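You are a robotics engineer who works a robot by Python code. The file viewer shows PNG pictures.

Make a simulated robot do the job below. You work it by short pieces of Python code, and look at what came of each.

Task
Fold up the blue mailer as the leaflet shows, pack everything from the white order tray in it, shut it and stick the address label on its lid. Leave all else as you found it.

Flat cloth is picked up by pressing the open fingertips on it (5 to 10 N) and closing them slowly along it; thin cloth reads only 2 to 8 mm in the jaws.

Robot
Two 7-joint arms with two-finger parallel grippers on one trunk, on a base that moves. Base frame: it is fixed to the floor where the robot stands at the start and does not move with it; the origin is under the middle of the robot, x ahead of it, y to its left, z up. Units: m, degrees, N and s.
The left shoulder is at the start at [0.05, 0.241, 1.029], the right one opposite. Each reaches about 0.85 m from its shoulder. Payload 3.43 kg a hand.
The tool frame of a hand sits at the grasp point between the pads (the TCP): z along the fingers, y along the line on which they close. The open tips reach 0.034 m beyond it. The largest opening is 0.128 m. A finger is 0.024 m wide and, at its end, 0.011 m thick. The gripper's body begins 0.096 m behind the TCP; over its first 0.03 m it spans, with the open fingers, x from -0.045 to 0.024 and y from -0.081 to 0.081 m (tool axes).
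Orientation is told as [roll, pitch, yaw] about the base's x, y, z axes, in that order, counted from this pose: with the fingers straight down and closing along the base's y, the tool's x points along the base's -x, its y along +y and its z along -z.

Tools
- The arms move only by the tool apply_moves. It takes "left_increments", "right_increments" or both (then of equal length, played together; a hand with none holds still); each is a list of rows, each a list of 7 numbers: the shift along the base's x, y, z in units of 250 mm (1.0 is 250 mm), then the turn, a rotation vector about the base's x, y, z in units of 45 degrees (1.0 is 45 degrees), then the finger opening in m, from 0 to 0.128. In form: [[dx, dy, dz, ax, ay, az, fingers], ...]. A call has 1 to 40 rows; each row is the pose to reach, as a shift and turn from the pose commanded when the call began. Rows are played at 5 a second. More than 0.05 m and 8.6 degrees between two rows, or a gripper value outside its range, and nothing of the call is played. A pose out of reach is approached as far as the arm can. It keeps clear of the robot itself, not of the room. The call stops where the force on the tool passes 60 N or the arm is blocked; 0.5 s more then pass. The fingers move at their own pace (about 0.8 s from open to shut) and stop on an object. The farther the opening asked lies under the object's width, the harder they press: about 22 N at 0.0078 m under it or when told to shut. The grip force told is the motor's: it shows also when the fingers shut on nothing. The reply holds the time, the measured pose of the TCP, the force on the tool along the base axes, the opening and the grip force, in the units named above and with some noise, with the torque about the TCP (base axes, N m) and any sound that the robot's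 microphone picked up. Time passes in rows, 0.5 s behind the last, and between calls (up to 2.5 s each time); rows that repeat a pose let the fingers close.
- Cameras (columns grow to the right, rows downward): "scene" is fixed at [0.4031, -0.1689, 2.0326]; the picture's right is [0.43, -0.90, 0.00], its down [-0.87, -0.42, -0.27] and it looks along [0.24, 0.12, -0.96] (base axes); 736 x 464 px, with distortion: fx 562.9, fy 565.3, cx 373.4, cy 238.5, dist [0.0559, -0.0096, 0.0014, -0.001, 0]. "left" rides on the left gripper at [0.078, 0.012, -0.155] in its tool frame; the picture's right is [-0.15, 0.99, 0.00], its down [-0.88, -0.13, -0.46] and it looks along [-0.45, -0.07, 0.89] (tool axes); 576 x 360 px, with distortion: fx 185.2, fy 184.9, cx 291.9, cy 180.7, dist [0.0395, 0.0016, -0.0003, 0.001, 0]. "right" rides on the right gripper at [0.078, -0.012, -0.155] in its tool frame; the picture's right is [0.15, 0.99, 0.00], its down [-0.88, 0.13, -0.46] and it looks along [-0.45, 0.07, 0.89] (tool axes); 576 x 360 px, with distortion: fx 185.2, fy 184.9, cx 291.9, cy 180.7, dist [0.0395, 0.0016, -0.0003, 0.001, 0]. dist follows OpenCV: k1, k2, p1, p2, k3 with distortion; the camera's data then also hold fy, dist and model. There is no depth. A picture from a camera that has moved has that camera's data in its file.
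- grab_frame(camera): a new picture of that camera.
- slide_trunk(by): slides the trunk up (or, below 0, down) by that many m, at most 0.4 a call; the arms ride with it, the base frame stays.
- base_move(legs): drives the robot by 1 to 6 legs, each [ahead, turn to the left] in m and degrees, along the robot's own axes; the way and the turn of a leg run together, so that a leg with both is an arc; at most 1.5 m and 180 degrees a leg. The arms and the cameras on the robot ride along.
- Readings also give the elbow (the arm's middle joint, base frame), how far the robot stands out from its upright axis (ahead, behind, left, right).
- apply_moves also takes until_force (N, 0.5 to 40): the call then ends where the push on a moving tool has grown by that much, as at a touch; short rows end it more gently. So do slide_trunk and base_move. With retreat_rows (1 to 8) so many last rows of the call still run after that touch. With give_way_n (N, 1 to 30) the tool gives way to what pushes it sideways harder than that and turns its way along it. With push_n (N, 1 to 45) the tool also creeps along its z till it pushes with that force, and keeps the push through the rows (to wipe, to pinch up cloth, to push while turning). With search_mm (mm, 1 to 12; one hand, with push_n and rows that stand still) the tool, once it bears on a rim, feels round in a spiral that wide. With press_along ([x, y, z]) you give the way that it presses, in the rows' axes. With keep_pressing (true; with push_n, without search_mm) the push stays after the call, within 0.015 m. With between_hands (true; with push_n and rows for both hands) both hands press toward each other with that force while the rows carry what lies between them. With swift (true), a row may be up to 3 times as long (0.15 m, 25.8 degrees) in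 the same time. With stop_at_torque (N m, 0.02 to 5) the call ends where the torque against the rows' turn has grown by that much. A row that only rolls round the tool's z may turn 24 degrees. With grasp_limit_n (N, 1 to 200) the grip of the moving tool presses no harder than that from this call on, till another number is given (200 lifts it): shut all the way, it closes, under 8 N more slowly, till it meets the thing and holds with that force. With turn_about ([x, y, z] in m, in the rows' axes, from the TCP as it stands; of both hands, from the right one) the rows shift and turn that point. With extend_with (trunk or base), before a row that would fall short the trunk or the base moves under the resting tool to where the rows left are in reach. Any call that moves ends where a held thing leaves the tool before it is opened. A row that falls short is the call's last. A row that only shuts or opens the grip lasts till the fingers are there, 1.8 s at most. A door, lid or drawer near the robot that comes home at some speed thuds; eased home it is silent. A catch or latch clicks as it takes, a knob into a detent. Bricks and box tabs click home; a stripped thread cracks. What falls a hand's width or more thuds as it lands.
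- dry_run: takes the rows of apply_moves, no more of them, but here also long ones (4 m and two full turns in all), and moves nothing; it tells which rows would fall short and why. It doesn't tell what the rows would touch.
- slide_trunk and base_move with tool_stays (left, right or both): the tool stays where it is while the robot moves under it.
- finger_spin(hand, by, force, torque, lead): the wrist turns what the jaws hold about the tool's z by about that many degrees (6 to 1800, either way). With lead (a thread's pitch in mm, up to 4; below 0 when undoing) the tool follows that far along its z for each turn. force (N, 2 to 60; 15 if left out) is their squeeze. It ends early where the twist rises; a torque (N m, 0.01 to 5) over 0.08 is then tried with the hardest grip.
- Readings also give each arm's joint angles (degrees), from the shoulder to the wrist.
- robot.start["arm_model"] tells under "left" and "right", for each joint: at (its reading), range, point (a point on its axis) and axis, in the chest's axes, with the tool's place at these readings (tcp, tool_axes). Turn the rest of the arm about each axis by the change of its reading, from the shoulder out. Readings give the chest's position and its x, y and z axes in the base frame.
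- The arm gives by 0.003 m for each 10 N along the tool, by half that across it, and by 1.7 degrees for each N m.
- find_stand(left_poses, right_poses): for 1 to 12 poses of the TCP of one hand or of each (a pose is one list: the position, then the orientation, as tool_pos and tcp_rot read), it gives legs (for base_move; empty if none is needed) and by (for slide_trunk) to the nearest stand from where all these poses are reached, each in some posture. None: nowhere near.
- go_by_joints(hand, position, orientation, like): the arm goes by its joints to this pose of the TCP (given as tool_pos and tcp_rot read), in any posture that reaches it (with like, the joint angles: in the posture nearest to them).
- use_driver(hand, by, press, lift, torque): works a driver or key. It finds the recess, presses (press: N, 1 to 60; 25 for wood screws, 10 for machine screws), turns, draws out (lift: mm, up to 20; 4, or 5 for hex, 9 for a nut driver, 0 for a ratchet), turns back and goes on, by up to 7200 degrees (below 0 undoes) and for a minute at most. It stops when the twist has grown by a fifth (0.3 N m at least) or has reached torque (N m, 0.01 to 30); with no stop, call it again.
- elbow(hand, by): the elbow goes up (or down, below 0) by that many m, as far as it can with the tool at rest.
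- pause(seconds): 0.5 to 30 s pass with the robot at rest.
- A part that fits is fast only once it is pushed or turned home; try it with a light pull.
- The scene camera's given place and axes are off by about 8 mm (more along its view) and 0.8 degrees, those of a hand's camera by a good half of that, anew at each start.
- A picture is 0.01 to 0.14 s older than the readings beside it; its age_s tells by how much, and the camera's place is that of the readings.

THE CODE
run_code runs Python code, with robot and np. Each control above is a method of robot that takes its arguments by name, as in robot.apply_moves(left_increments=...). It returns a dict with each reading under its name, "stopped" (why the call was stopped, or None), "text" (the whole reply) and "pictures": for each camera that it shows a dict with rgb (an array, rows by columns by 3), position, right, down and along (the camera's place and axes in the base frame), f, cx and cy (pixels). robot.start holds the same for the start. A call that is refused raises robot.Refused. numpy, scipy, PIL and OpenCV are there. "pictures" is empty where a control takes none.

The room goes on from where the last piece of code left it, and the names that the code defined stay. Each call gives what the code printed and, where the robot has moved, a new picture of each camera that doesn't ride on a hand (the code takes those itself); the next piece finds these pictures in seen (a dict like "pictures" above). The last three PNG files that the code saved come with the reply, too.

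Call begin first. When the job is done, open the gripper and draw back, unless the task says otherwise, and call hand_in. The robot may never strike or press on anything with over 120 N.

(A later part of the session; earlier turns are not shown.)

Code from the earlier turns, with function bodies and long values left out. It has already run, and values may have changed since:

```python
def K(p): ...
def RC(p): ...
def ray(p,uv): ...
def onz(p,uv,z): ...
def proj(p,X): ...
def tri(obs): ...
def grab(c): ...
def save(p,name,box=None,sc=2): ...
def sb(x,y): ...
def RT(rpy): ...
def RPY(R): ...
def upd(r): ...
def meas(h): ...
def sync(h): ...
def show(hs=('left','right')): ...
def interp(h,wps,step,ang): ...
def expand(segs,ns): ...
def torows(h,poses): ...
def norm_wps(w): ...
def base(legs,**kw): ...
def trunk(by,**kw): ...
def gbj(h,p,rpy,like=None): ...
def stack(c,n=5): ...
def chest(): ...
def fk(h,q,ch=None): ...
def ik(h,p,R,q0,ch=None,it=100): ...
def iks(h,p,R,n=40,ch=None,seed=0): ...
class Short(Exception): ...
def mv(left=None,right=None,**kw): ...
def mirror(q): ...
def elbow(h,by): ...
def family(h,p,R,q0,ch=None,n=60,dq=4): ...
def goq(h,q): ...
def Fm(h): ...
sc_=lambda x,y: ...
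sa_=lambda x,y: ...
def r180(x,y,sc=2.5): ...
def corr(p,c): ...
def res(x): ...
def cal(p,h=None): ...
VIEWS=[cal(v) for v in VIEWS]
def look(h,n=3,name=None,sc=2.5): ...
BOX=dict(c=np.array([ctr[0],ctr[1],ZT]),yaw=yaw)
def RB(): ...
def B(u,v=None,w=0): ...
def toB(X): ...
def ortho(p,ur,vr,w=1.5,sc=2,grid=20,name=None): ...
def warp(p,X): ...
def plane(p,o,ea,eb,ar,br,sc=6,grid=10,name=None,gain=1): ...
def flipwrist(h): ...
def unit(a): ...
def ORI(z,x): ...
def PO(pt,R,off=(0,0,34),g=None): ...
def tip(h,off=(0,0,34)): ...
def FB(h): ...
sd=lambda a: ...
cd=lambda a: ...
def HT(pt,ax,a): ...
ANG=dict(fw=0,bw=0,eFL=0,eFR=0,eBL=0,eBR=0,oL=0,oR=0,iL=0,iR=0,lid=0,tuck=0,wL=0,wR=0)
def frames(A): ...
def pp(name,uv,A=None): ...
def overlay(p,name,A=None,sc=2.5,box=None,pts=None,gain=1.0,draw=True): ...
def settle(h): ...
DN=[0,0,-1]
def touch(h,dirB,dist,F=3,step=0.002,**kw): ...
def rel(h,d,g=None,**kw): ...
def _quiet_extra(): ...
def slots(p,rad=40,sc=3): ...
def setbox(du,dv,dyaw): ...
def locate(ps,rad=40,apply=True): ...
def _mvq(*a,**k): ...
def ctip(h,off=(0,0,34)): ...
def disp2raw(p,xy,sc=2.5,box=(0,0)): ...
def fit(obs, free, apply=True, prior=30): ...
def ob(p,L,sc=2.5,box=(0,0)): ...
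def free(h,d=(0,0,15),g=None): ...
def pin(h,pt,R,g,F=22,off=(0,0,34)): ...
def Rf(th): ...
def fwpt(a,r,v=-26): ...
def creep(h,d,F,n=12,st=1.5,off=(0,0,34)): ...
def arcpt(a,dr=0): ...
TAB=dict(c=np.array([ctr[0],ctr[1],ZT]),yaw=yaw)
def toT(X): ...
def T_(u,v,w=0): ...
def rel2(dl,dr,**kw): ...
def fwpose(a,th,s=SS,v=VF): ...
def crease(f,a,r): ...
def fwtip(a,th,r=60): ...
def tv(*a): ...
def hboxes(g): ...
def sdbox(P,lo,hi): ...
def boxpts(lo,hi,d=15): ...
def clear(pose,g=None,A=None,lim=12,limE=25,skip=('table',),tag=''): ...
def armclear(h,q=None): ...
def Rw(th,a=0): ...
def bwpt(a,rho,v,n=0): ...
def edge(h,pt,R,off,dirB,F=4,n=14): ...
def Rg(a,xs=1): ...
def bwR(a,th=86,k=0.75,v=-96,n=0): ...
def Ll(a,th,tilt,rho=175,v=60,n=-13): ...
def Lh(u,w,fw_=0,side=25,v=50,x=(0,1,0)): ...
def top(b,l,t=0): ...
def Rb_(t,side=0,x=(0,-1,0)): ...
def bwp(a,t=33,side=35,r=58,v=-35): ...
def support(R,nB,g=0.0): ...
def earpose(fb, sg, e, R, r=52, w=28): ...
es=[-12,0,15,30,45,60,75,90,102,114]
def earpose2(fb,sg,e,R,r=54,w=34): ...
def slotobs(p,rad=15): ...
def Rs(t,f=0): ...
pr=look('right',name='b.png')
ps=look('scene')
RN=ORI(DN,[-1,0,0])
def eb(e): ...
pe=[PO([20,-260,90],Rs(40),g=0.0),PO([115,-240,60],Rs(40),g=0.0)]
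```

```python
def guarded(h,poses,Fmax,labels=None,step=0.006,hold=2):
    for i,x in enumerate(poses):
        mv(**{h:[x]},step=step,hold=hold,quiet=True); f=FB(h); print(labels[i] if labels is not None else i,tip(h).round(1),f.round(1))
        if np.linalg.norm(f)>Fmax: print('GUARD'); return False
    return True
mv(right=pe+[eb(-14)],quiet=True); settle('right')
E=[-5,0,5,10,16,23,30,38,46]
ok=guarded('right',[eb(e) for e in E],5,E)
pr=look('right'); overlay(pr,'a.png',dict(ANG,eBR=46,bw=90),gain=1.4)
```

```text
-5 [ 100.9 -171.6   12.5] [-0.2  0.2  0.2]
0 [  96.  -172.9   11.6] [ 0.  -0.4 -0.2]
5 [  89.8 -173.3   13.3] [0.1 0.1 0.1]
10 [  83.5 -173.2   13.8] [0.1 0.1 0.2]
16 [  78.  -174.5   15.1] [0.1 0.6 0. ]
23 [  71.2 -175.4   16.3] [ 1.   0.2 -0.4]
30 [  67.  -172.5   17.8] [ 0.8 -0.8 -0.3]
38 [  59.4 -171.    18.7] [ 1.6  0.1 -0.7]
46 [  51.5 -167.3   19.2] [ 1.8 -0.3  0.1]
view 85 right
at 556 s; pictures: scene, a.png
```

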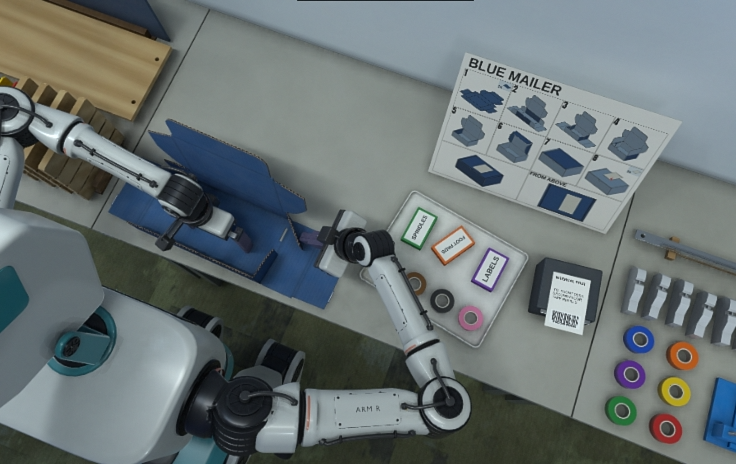

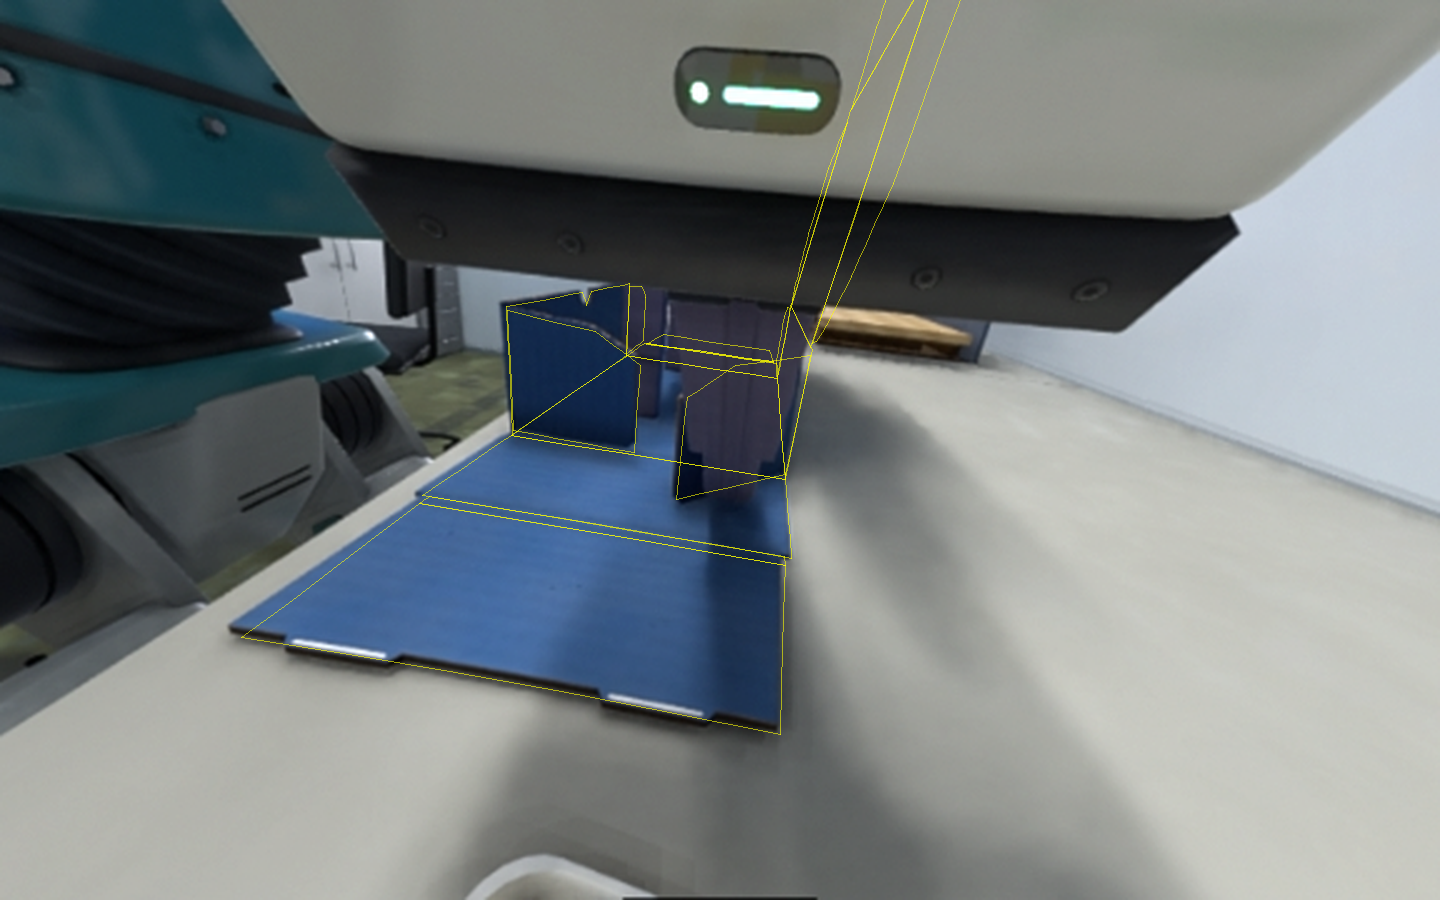

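```python
E=[55,64,73,82,91,100,108,116]
ok=guarded('right',[eb(e) for e in E],5,E)
if ok:
    robot.pause(seconds=2)
    mv(right=[eb(e) for e in(100,85,70,60)],step=0.008,hold=1,quiet=True)
    mv(right=[PO([10,-200,60],Rs(35),g=0.0),PO([0,-210,100],ORI([0,0.3,-1],[0,-1,0]),g=0.128)],hold=3,quiet=True)
pr=look('right'); overlay(pr,'b.png',dict(ANG,eBR=88,bw=90),gain=1.4)
```

```text
55 [  43.6 -161.2   22.4] [ 1.4 -1.2  1. ]
64 [  37.5 -153.9   22.7] [ 0.9 -0.4 -0.1]
73 [  32.2 -145.1   24.2] [ 0.7 -0.6  0.1]
82 [  26.8 -136.7   23.6] [ 0.5 -0.7  0.4]
91 [  25.1 -127.3   24.1] [ 0.4 -0.5 -0.4]
100 [  24.3 -119.6   22.5] [ 1.2 -1.3  0.4]
108 [  23.7 -112.2   23.7] [ 0.5 -1.1 -0. ]
116 [  26.2 -105.4   23.4] [ 0.6 -1.7 -0.4]
view 86 right
at 569 s; pictures: scene, b.png
```

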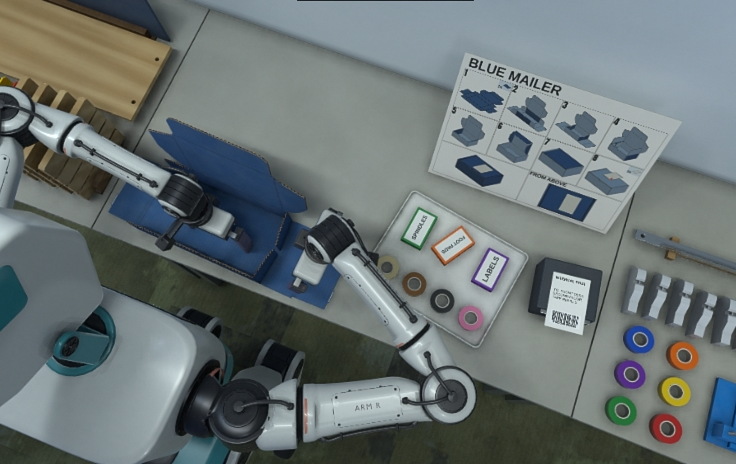

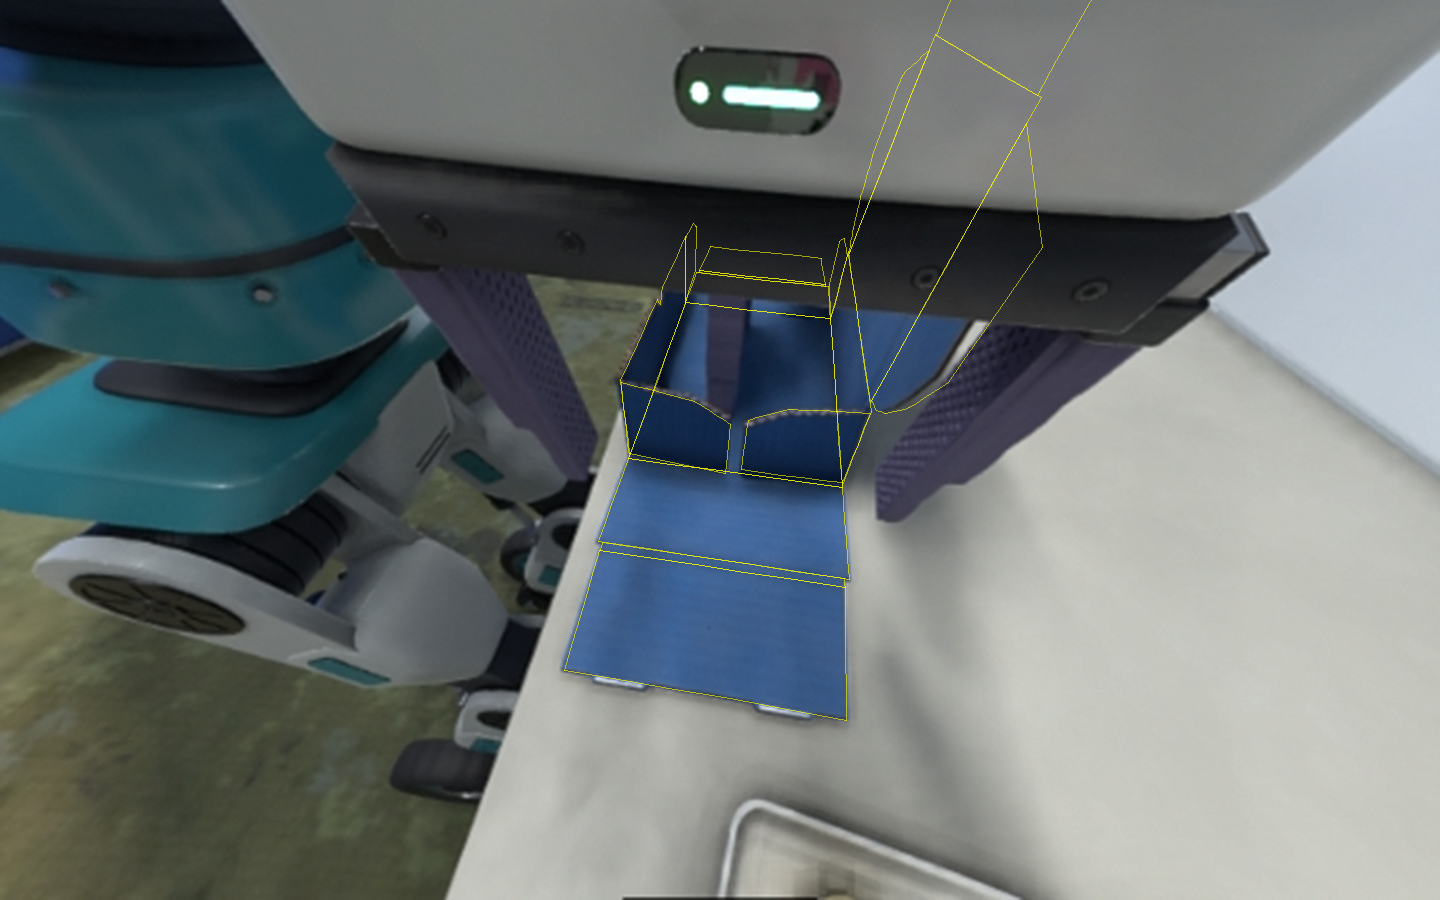

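```python
ANG.update(eBR=88,bw=90,lid=2,fw=90)
free('left',(0,0,90)); pl=look('left'); locate([pl],rad=15); overlay(pl,'a.png',gain=1.2)
mv(left=[PO([-70,35,110],Rg(90),g=0.04)],hold=2,quiet=True); settle('left')
mv(left=[PO([-80,35,32],Rg(90),g=0.04)],step=0.015,quiet=True)
mv(left=[(None,None,0.0)],hold=5); print(tip('left'))
pr=look('right'); overlay(pr,'b.png',gain=1.3)
```

```text
!! off left 0.0146 0.4
view 87 left
[([-42.0, 114.5], [1.1, 1.1]), ([-42.0, -114.5], [0.5, 1.3])]
box [0.5911 0.2979 0.8   ] 1.72 moved 0.8 1.1 -0.13
L p [0.5086 0.3316 0.868 ] rpy [-0.1, -0.1, -88.2] F [1.1, 0.1, 0.3] T [0.05, -0.01, -0.01] w 0.0026 gf 22.0 J [93, 26, -99, 131, 88, -82, 12]
[-81.5432  36.0835  34.0001]
view 88 right
at 583 s; pictures: scene, a.png, b.png
```

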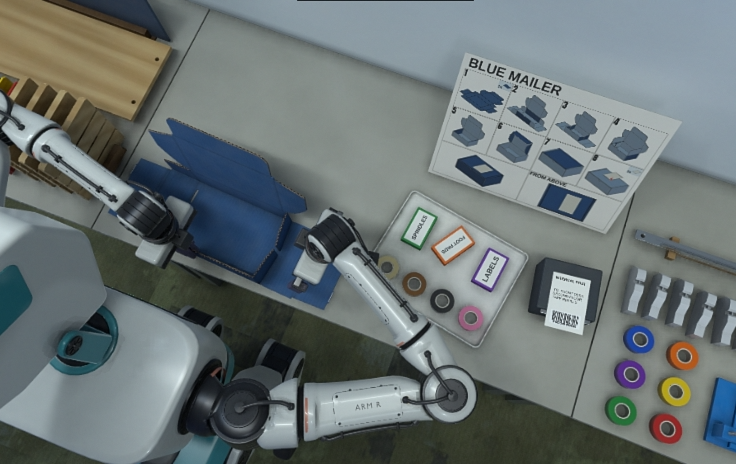

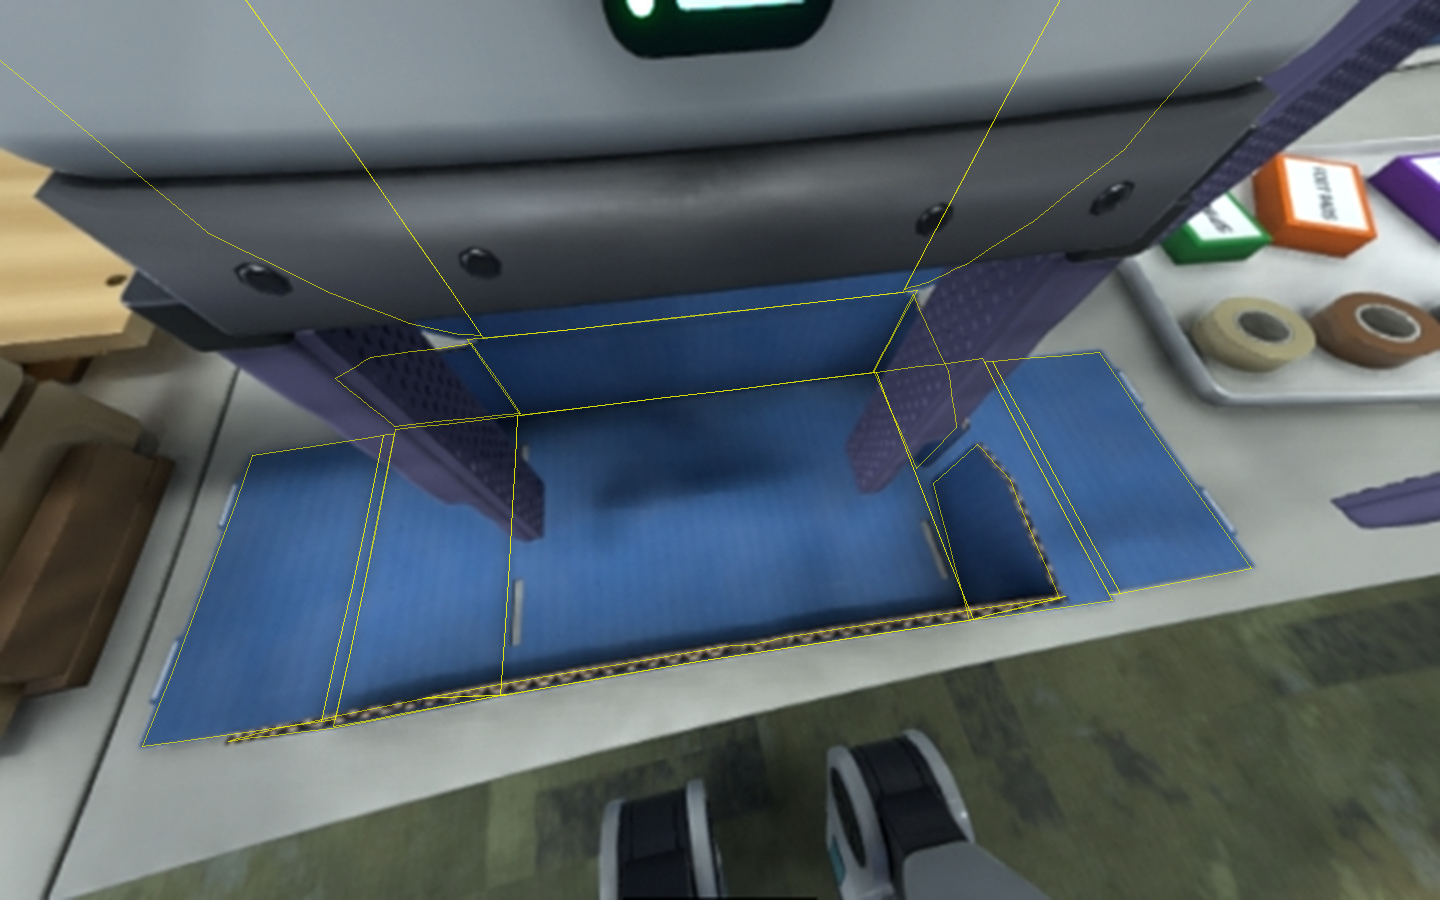

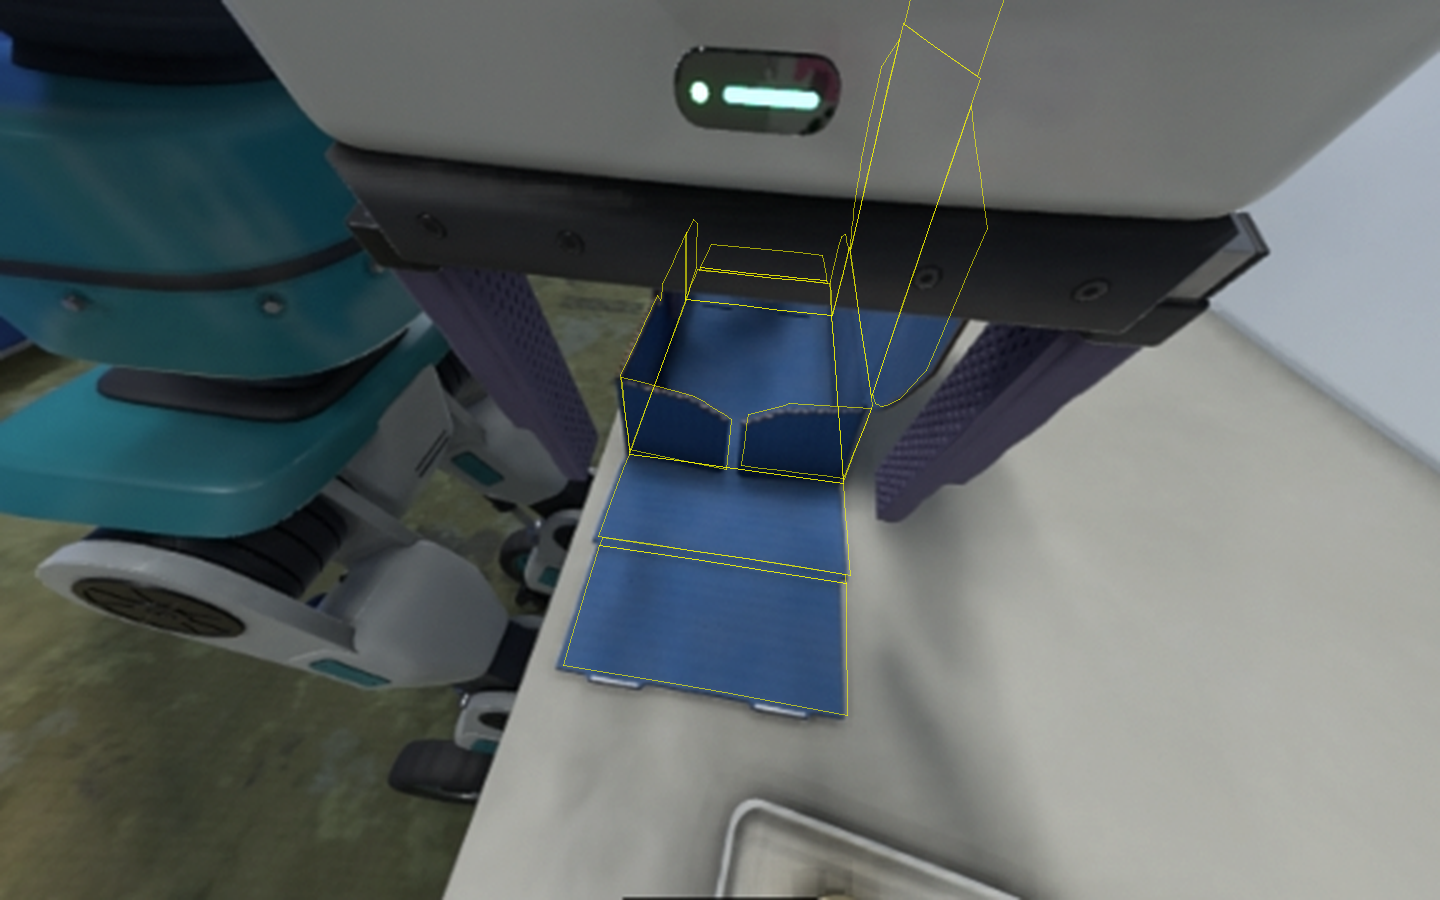

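```python
ANG.update(lid=-1)
def Rsd(sg,th): return ORI([0,-sg*sd(th),-cd(th)],[-1,0,0])   # sg=-1 right side, +1 left side
def offA(sg,g,s=0): return (0,sg*g*500,34-s)
mv(right=[PO([0,-310,110],Rsd(-1,30),offA(-1,0.06),0.06)],quiet=True)
gp=tip('left'); gp=ctip('left')
mv(left=[PO(gp+[0,0,25],Rg(90))],step=0.008,quiet=True)
BOX['c']=T_(-70,4); BOX['yaw']=TAB['yaw']
mv(left=[PO(gp+[0,0,55],Rg(88))],step=0.008,hold=2); print(FB('left'))
G=0.06
ap=[PO([-10,-305,70],Rsd(-1,45),offA(-1,G),G),PO([-10,-288,16],Rsd(-1,48),offA(-1,G),G),PO([-10,-236,14],Rsd(-1,55),offA(-1,G),G)]
for x in ap: clear(x,lim=-9,tag='ap')
mv(right=ap[:1],hold=2,quiet=True); settle('right')
pr=look('right'); overlay(pr,'a.png',gain=1.3)
```

```text
L p [0.5648 0.3249 0.923 ] rpy [2.0, -0.1, -85.5] F [-0.8, 0.1, -1.1] T [0.03, 0.11, 0.03] w 0.0026 gf 22.3 J [98, 26, -92, 121, 95, -87, 5]
[ 0.1868  0.1844 -0.62  ]
ap {}
ap {'f-/tray': -1, 'F-/tray': 2}
ap {'F-/tray': 12, 'body/tray': 24}
view 89 right
at 593 s; pictures: scene, a.png
```

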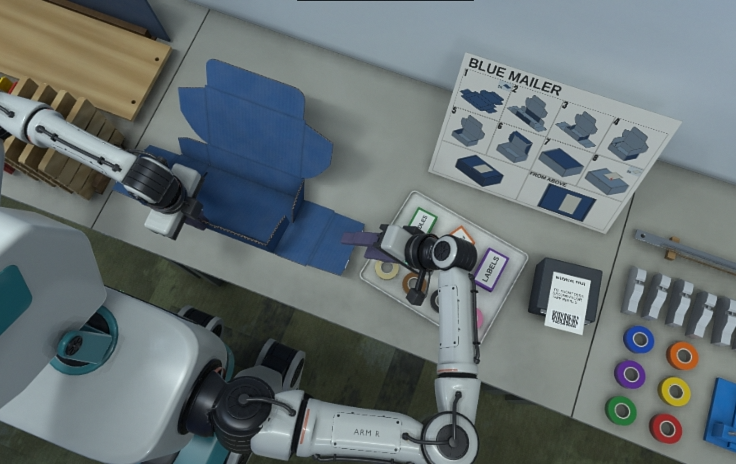

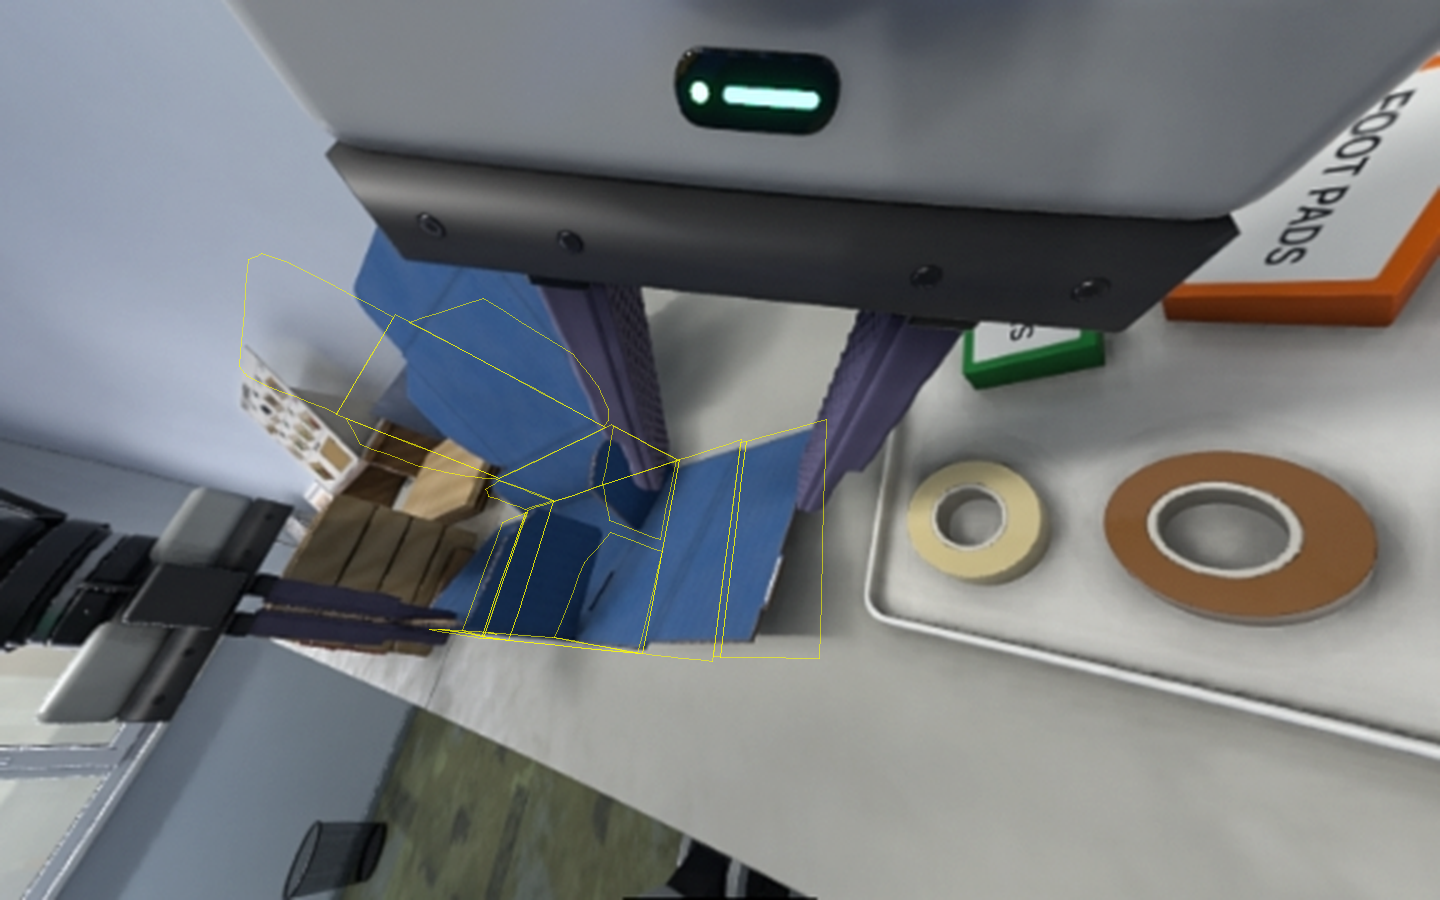

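```python
def atv(p,xy,vv,ax=1,sc=2.5,box=(0,0)):
    d=ray(p,disp2raw(p,xy,sc,box))[0]; o_=toB(p['position']); dB=d@RB(); return o_+dB*(vv-o_[ax])/dB[ax]
print(atv(pr,(752,640),-272),atv(pr,(808,432),-272))
mv(left=[PO(gp+[0,0,80],Rg(90))],step=0.008,hold=2); print(FB('left'))
pr=look('right',name='a.png')
```

```text
[ -72.8436 -272.       54.6515] [  53.8673 -272.       20.2555]
L p [0.5649 0.323  0.9483] rpy [-0.1, -0.3, -84.9] F [-0.2, 0.1, -0.5] T [0.05, 0.05, 0.0] w 0.0026 gf 21.7 J [100, 26, -89, 119, 100, -90, 4]
[-0.6243  0.4362 -0.76  ]
view 90 right
at 594 s; pictures: scene, a.png
```

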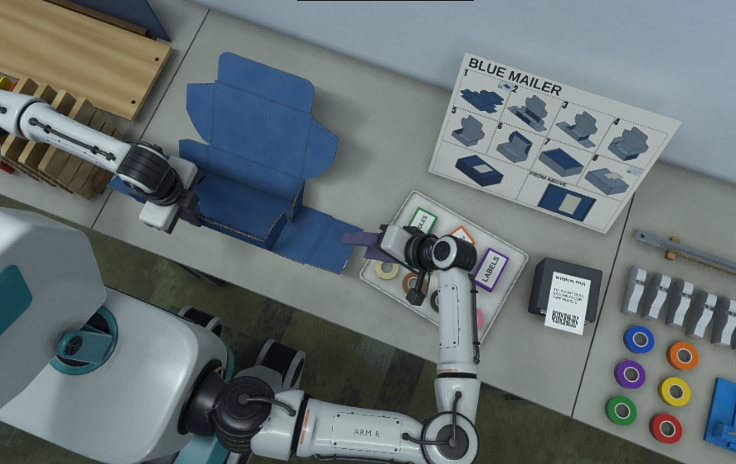

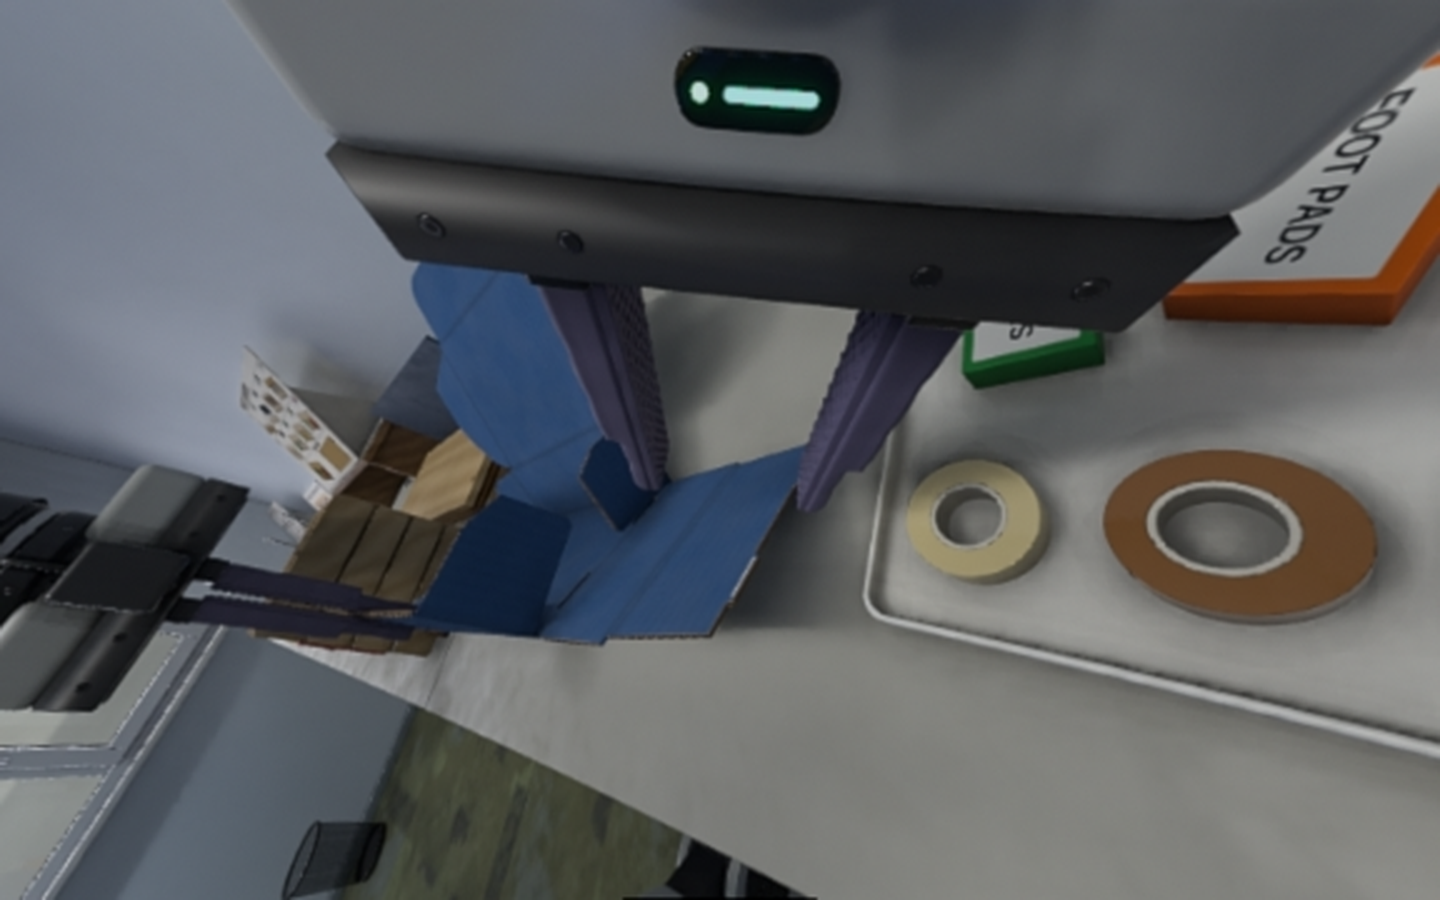

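```python
ap=[PO([-10,-286,26],Rsd(-1,45),offA(-1,G),G),PO([-10,-262,19],Rsd(-1,52),offA(-1,G),G),PO([-10,-238,14],Rsd(-1,56),offA(-1,G),G)]
guarded('right',ap,3,step=0.01)
mv(left=[PO(gp+[0,0,30],Rg(90)),PO(gp+[0,0,0],Rg(90)),PO(gp+[2,0,-1],Rg(92))],step=0.008,hold=3,quiet=True); print(FB('left'),FB('right'))
look('right',name='a.png')
mv(left=[(None,None,0.04)],hold=4,quiet=True)
mv(left=[PO([-80,35,110],Rg(90),g=0.04)],step=0.015,quiet=True)
RN=ORI(DN,[-1,0,0])
mv(left=[PO([-20,60,110],RN,g=0.128)],hold=2,quiet=True); pl=look('left'); overlay(pl,'b.png',gain=1.2)
```

```text
0 [  -8.5 -266.5   47.7] [ 0.3 -0.3 -0.3]
1 [  -6.9 -245.6   42.2] [-0.2 -0.1 -0.1]
2 [  -8.3 -224.    39.1] [ 0.4 -0.3 -0. ]
[-2.0444  0.6109  5.84  ] [ 0.5851 -0.6536 -0.31  ]
view 91 right
!! off left 0.0048 0.6
view 92 left
at 608 s; pictures: scene, a.png, b.png
```

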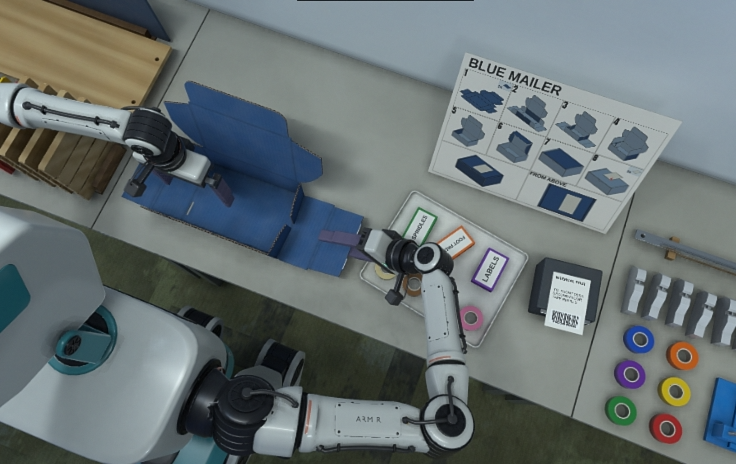

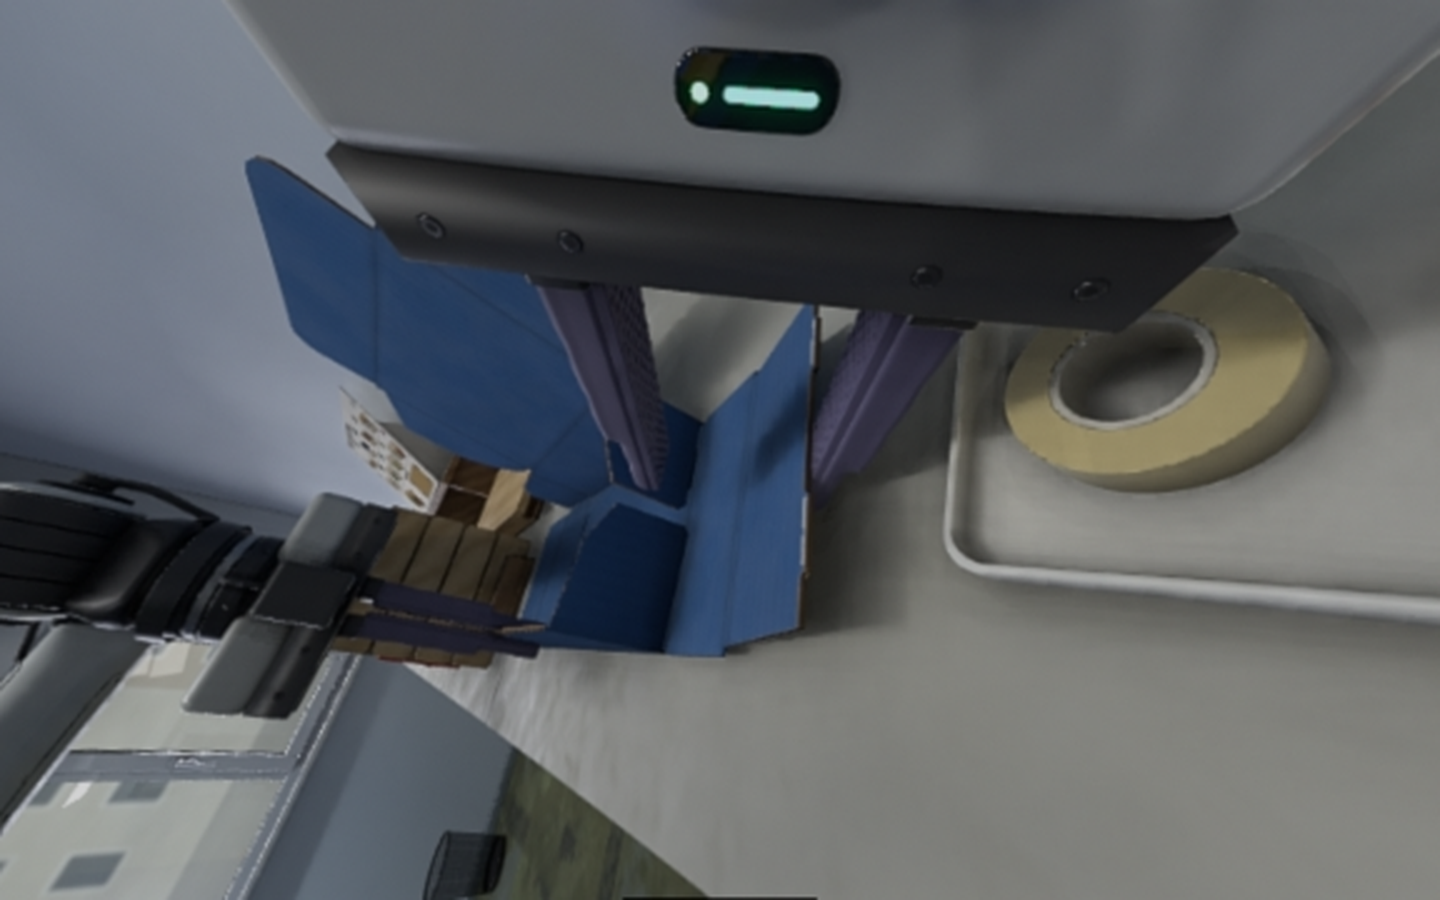

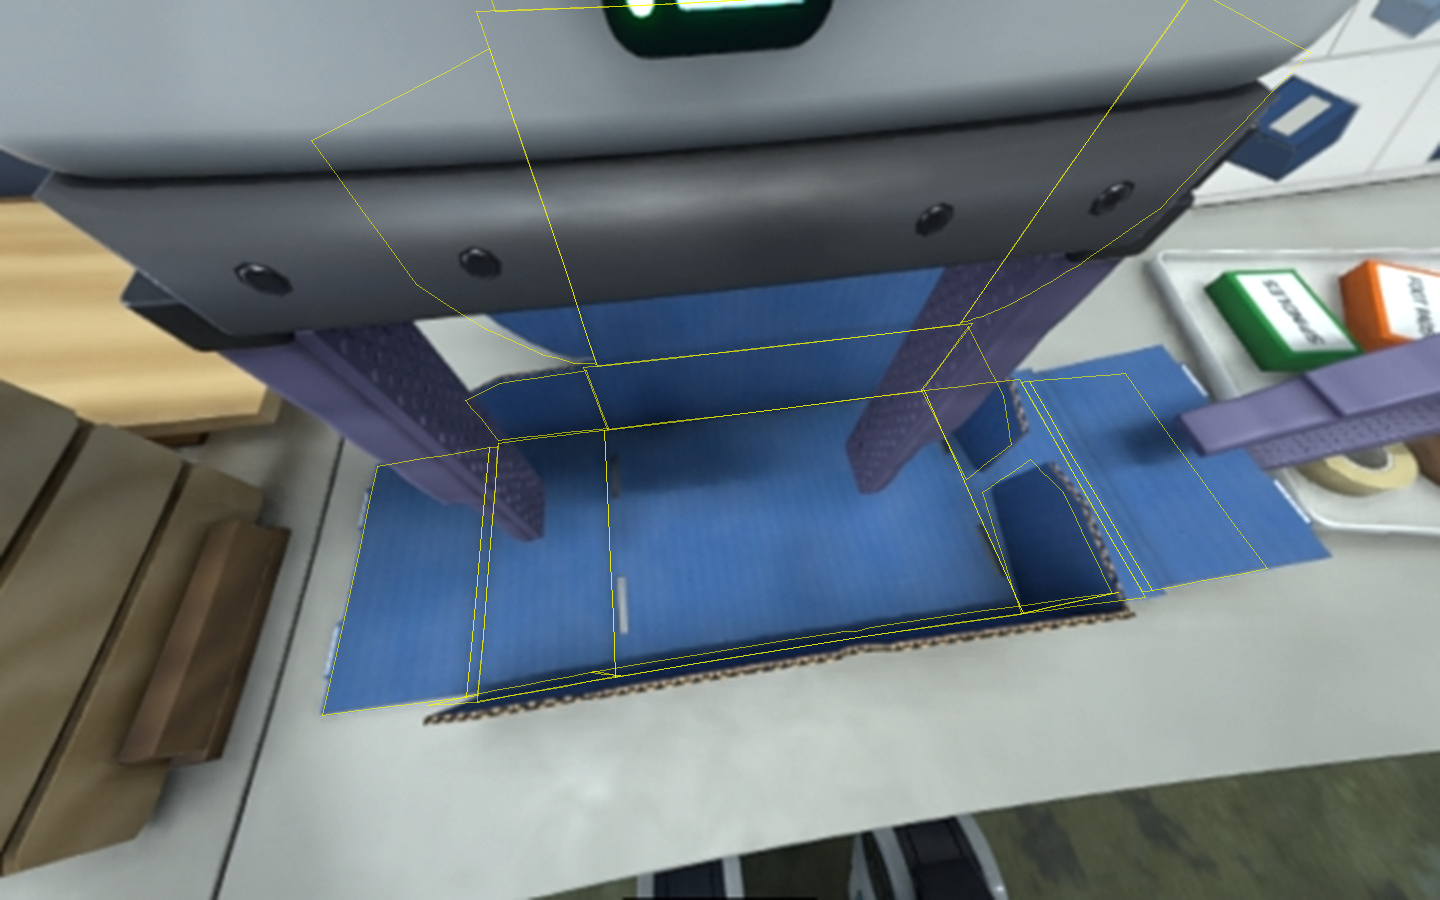

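```python
ANG.update(fw=84)
mv(left=[PO([-10,55,25],RN)],quiet=True); settle('left'); pin('left',(-10,55),RN,0.128,F=30)
pl=look('left'); locate([pl],rad=12); overlay(pl,'a.png',dict(ANG,oR=10,iR=12),gain=1.2)
def sidept(sg,o,i,rho,n=0,u=-5):
    # point on the chain at developed distance rho from the floor hinge, n = offset to the outside
    nm=('o' if rho<=74 else 'i')+('L' if sg>0 else 'R'); A=dict(ANG); A['o'+nm[1]]=o; A['i'+nm[1]]=i
    T=frames(A)[nm]; return (T@np.array([u,sg*(120+rho),1-n,1]))[:3],-T[:3,2]
def pushA(sg,o,i,rho,th,g=0.06,n=2):
    pt,nb=sidept(sg,o,i,rho,n); R=Rsd(sg,th); nw=RB()@nb
    cand=[np.array([0,sg*(g*500+t),34.]) for t in(0,11)]
    off=min(cand,key=lambda c:nw@(R@c))
    return PO(pt,R,off,g)
ST1=[(18,10,118,58),(28,10,112,58),(40,10,108,58),(55,10,108,58),(70,12,110,58),(82,14,112,58),(90,20,118,58),(90,40,125,55),(90,60,128,50),(90,80,128,45),(90,100,128,38),(90,115,128,30),(90,128,128,22)]
P1=[pushA(-1,*x) for x in ST1]
for x,s_ in zip(P1,ST1): clear(x,A=dict(ANG,oR=s_[0],iR=s_[1]),lim=8,tag=s_)
mv(right=P1,dry=True)
```

```text
STOPPED: stopped in row 8 (left hand): the force on the tool changed by as much as was asked; the commanded pose now lies on the row's line, as far along as the tool got
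pin [-7.3278 56.4468  2.4002] [-3.5406  4.7274 26.02  ]
view 93 left
[([-42.0, 114.5], [1.1, 1.7]), ([-42.0, -114.5], [0.5, 2.3])]
box [0.6501 0.2977 0.8   ] 4.85 moved 0.8 1.9 -0.16
(18, 10, 118, 58) {'f-/iR': 0}
(28, 10, 112, 58) {'f-/iR': 2}
(40, 10, 108, 58) {'f-/iR': 2}
(55, 10, 108, 58) {'f-/iR': 2}
(70, 12, 110, 58) {'f-/iR': 3}
(82, 14, 112, 58) {'f-/iR': 2}
(90, 20, 118, 58) {'f-/iR': 2}
(90, 40, 125, 55) {'f-/iR': 2}
(90, 60, 128, 50) {'f-/iR': 2}
(90, 80, 128, 45) {'f-/iR': 2}
(90, 100, 128, 38) {'f-/iR': 2}
(90, 115, 128, 30) {'f-/iR': 2}
(90, 128, 128, 22) {'f-/iR': 2}
dry 15 every row is in reach
at 616 s; pictures: scene, a.png
```

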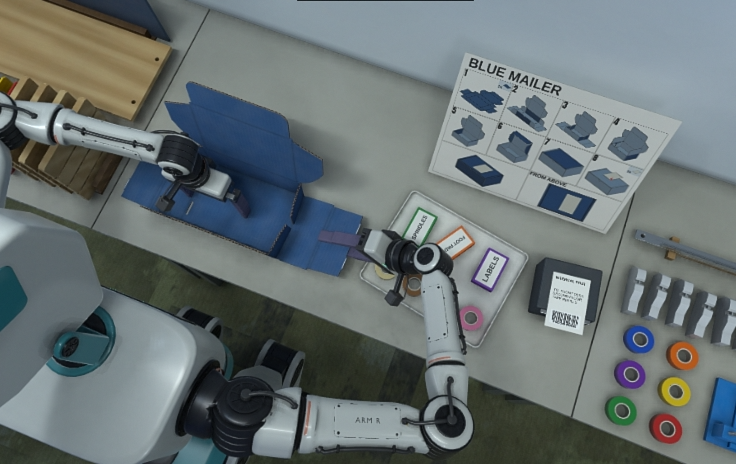

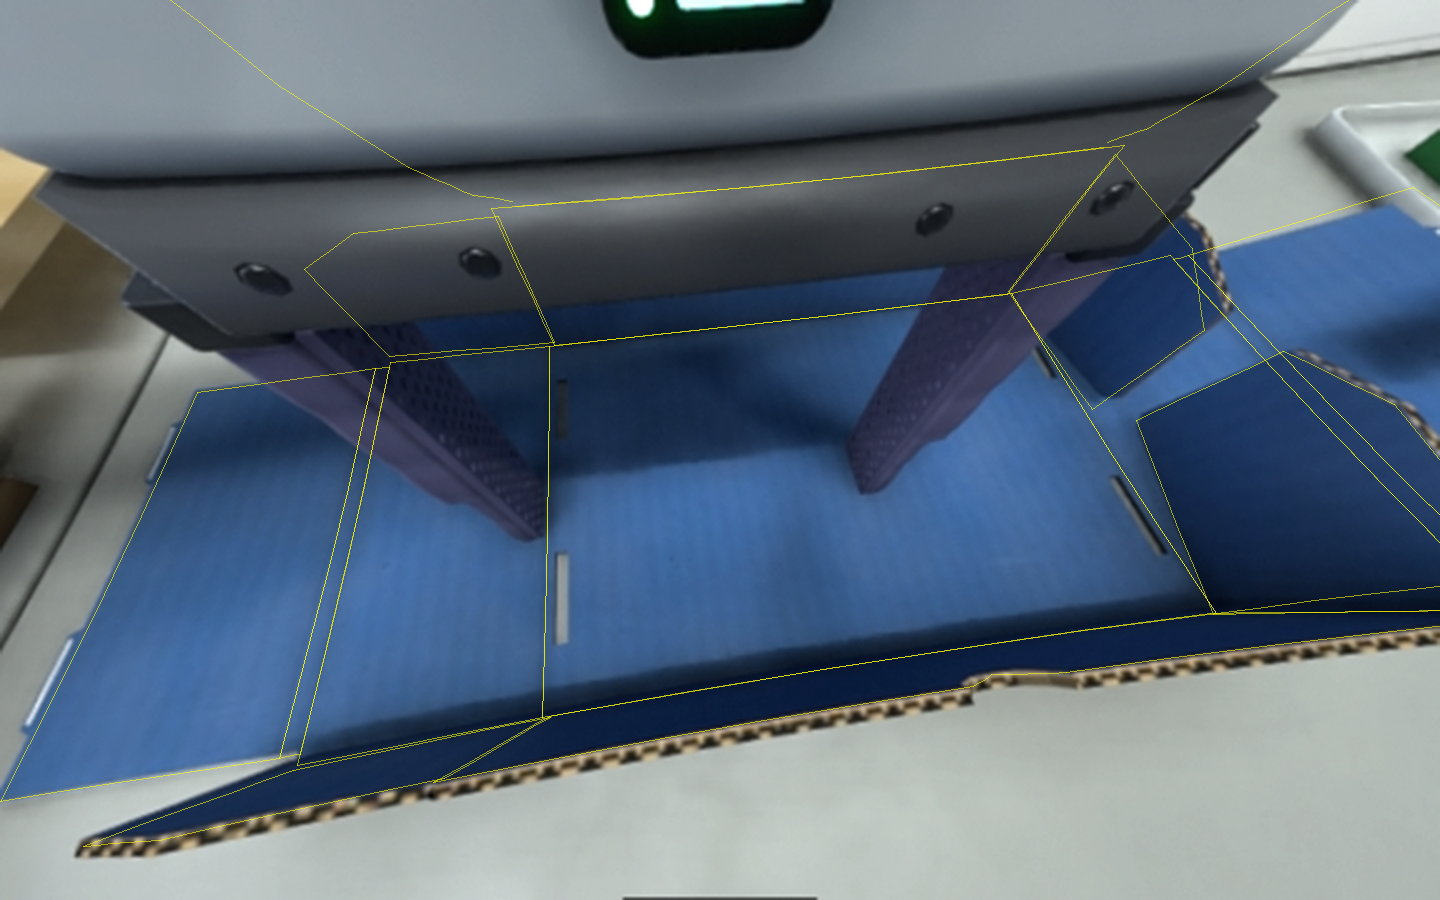

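```python
ok=guarded('right',P1[:4],5,ST1[:4],step=0.008)
pr=look('right'); overlay(pr,'a.png',dict(ANG,oR=55,iR=10),gain=1.3)
if ok: ok=guarded('right',P1[4:7],5,ST1[4:7],step=0.008)
pr=look('right'); overlay(pr,'b.png',dict(ANG,oR=90,iR=20),gain=1.3)
pl=look('left'); overlay(pl,'c.png',dict(ANG,oR=90,iR=20),gain=1.2)
```

```text
(18, 10, 118, 58) [  -4.  -216.5   66.8] [ 0.1 -0.2 -0.9]
(28, 10, 112, 58) [  -4.7 -204.4   81.9] [-0.9 -1.5 -0.6]
!! off right 0.005 0.2
(40, 10, 108, 58) [  -3.8 -189.4   98.1] [ 0.  -1.7 -0.3]
(55, 10, 108, 58) [  -3.  -166.   114.8] [-0.5 -0.9 -1. ]
view 94 right
(70, 12, 110, 58) [  -3.5 -139.6  131.4] [ 0.  -0.6 -0.8]
(82, 14, 112, 58) [  -5.2 -115.7  137.7] [ 0.2 -0.7  0.4]
(90, 20, 118, 58) [ -4.2 -96.2 142.1] [ 0.4 -2.  -0.8]
view 95 right
view 96 left
at 625 s; pictures: scene, a.png, b.png, c.png
```

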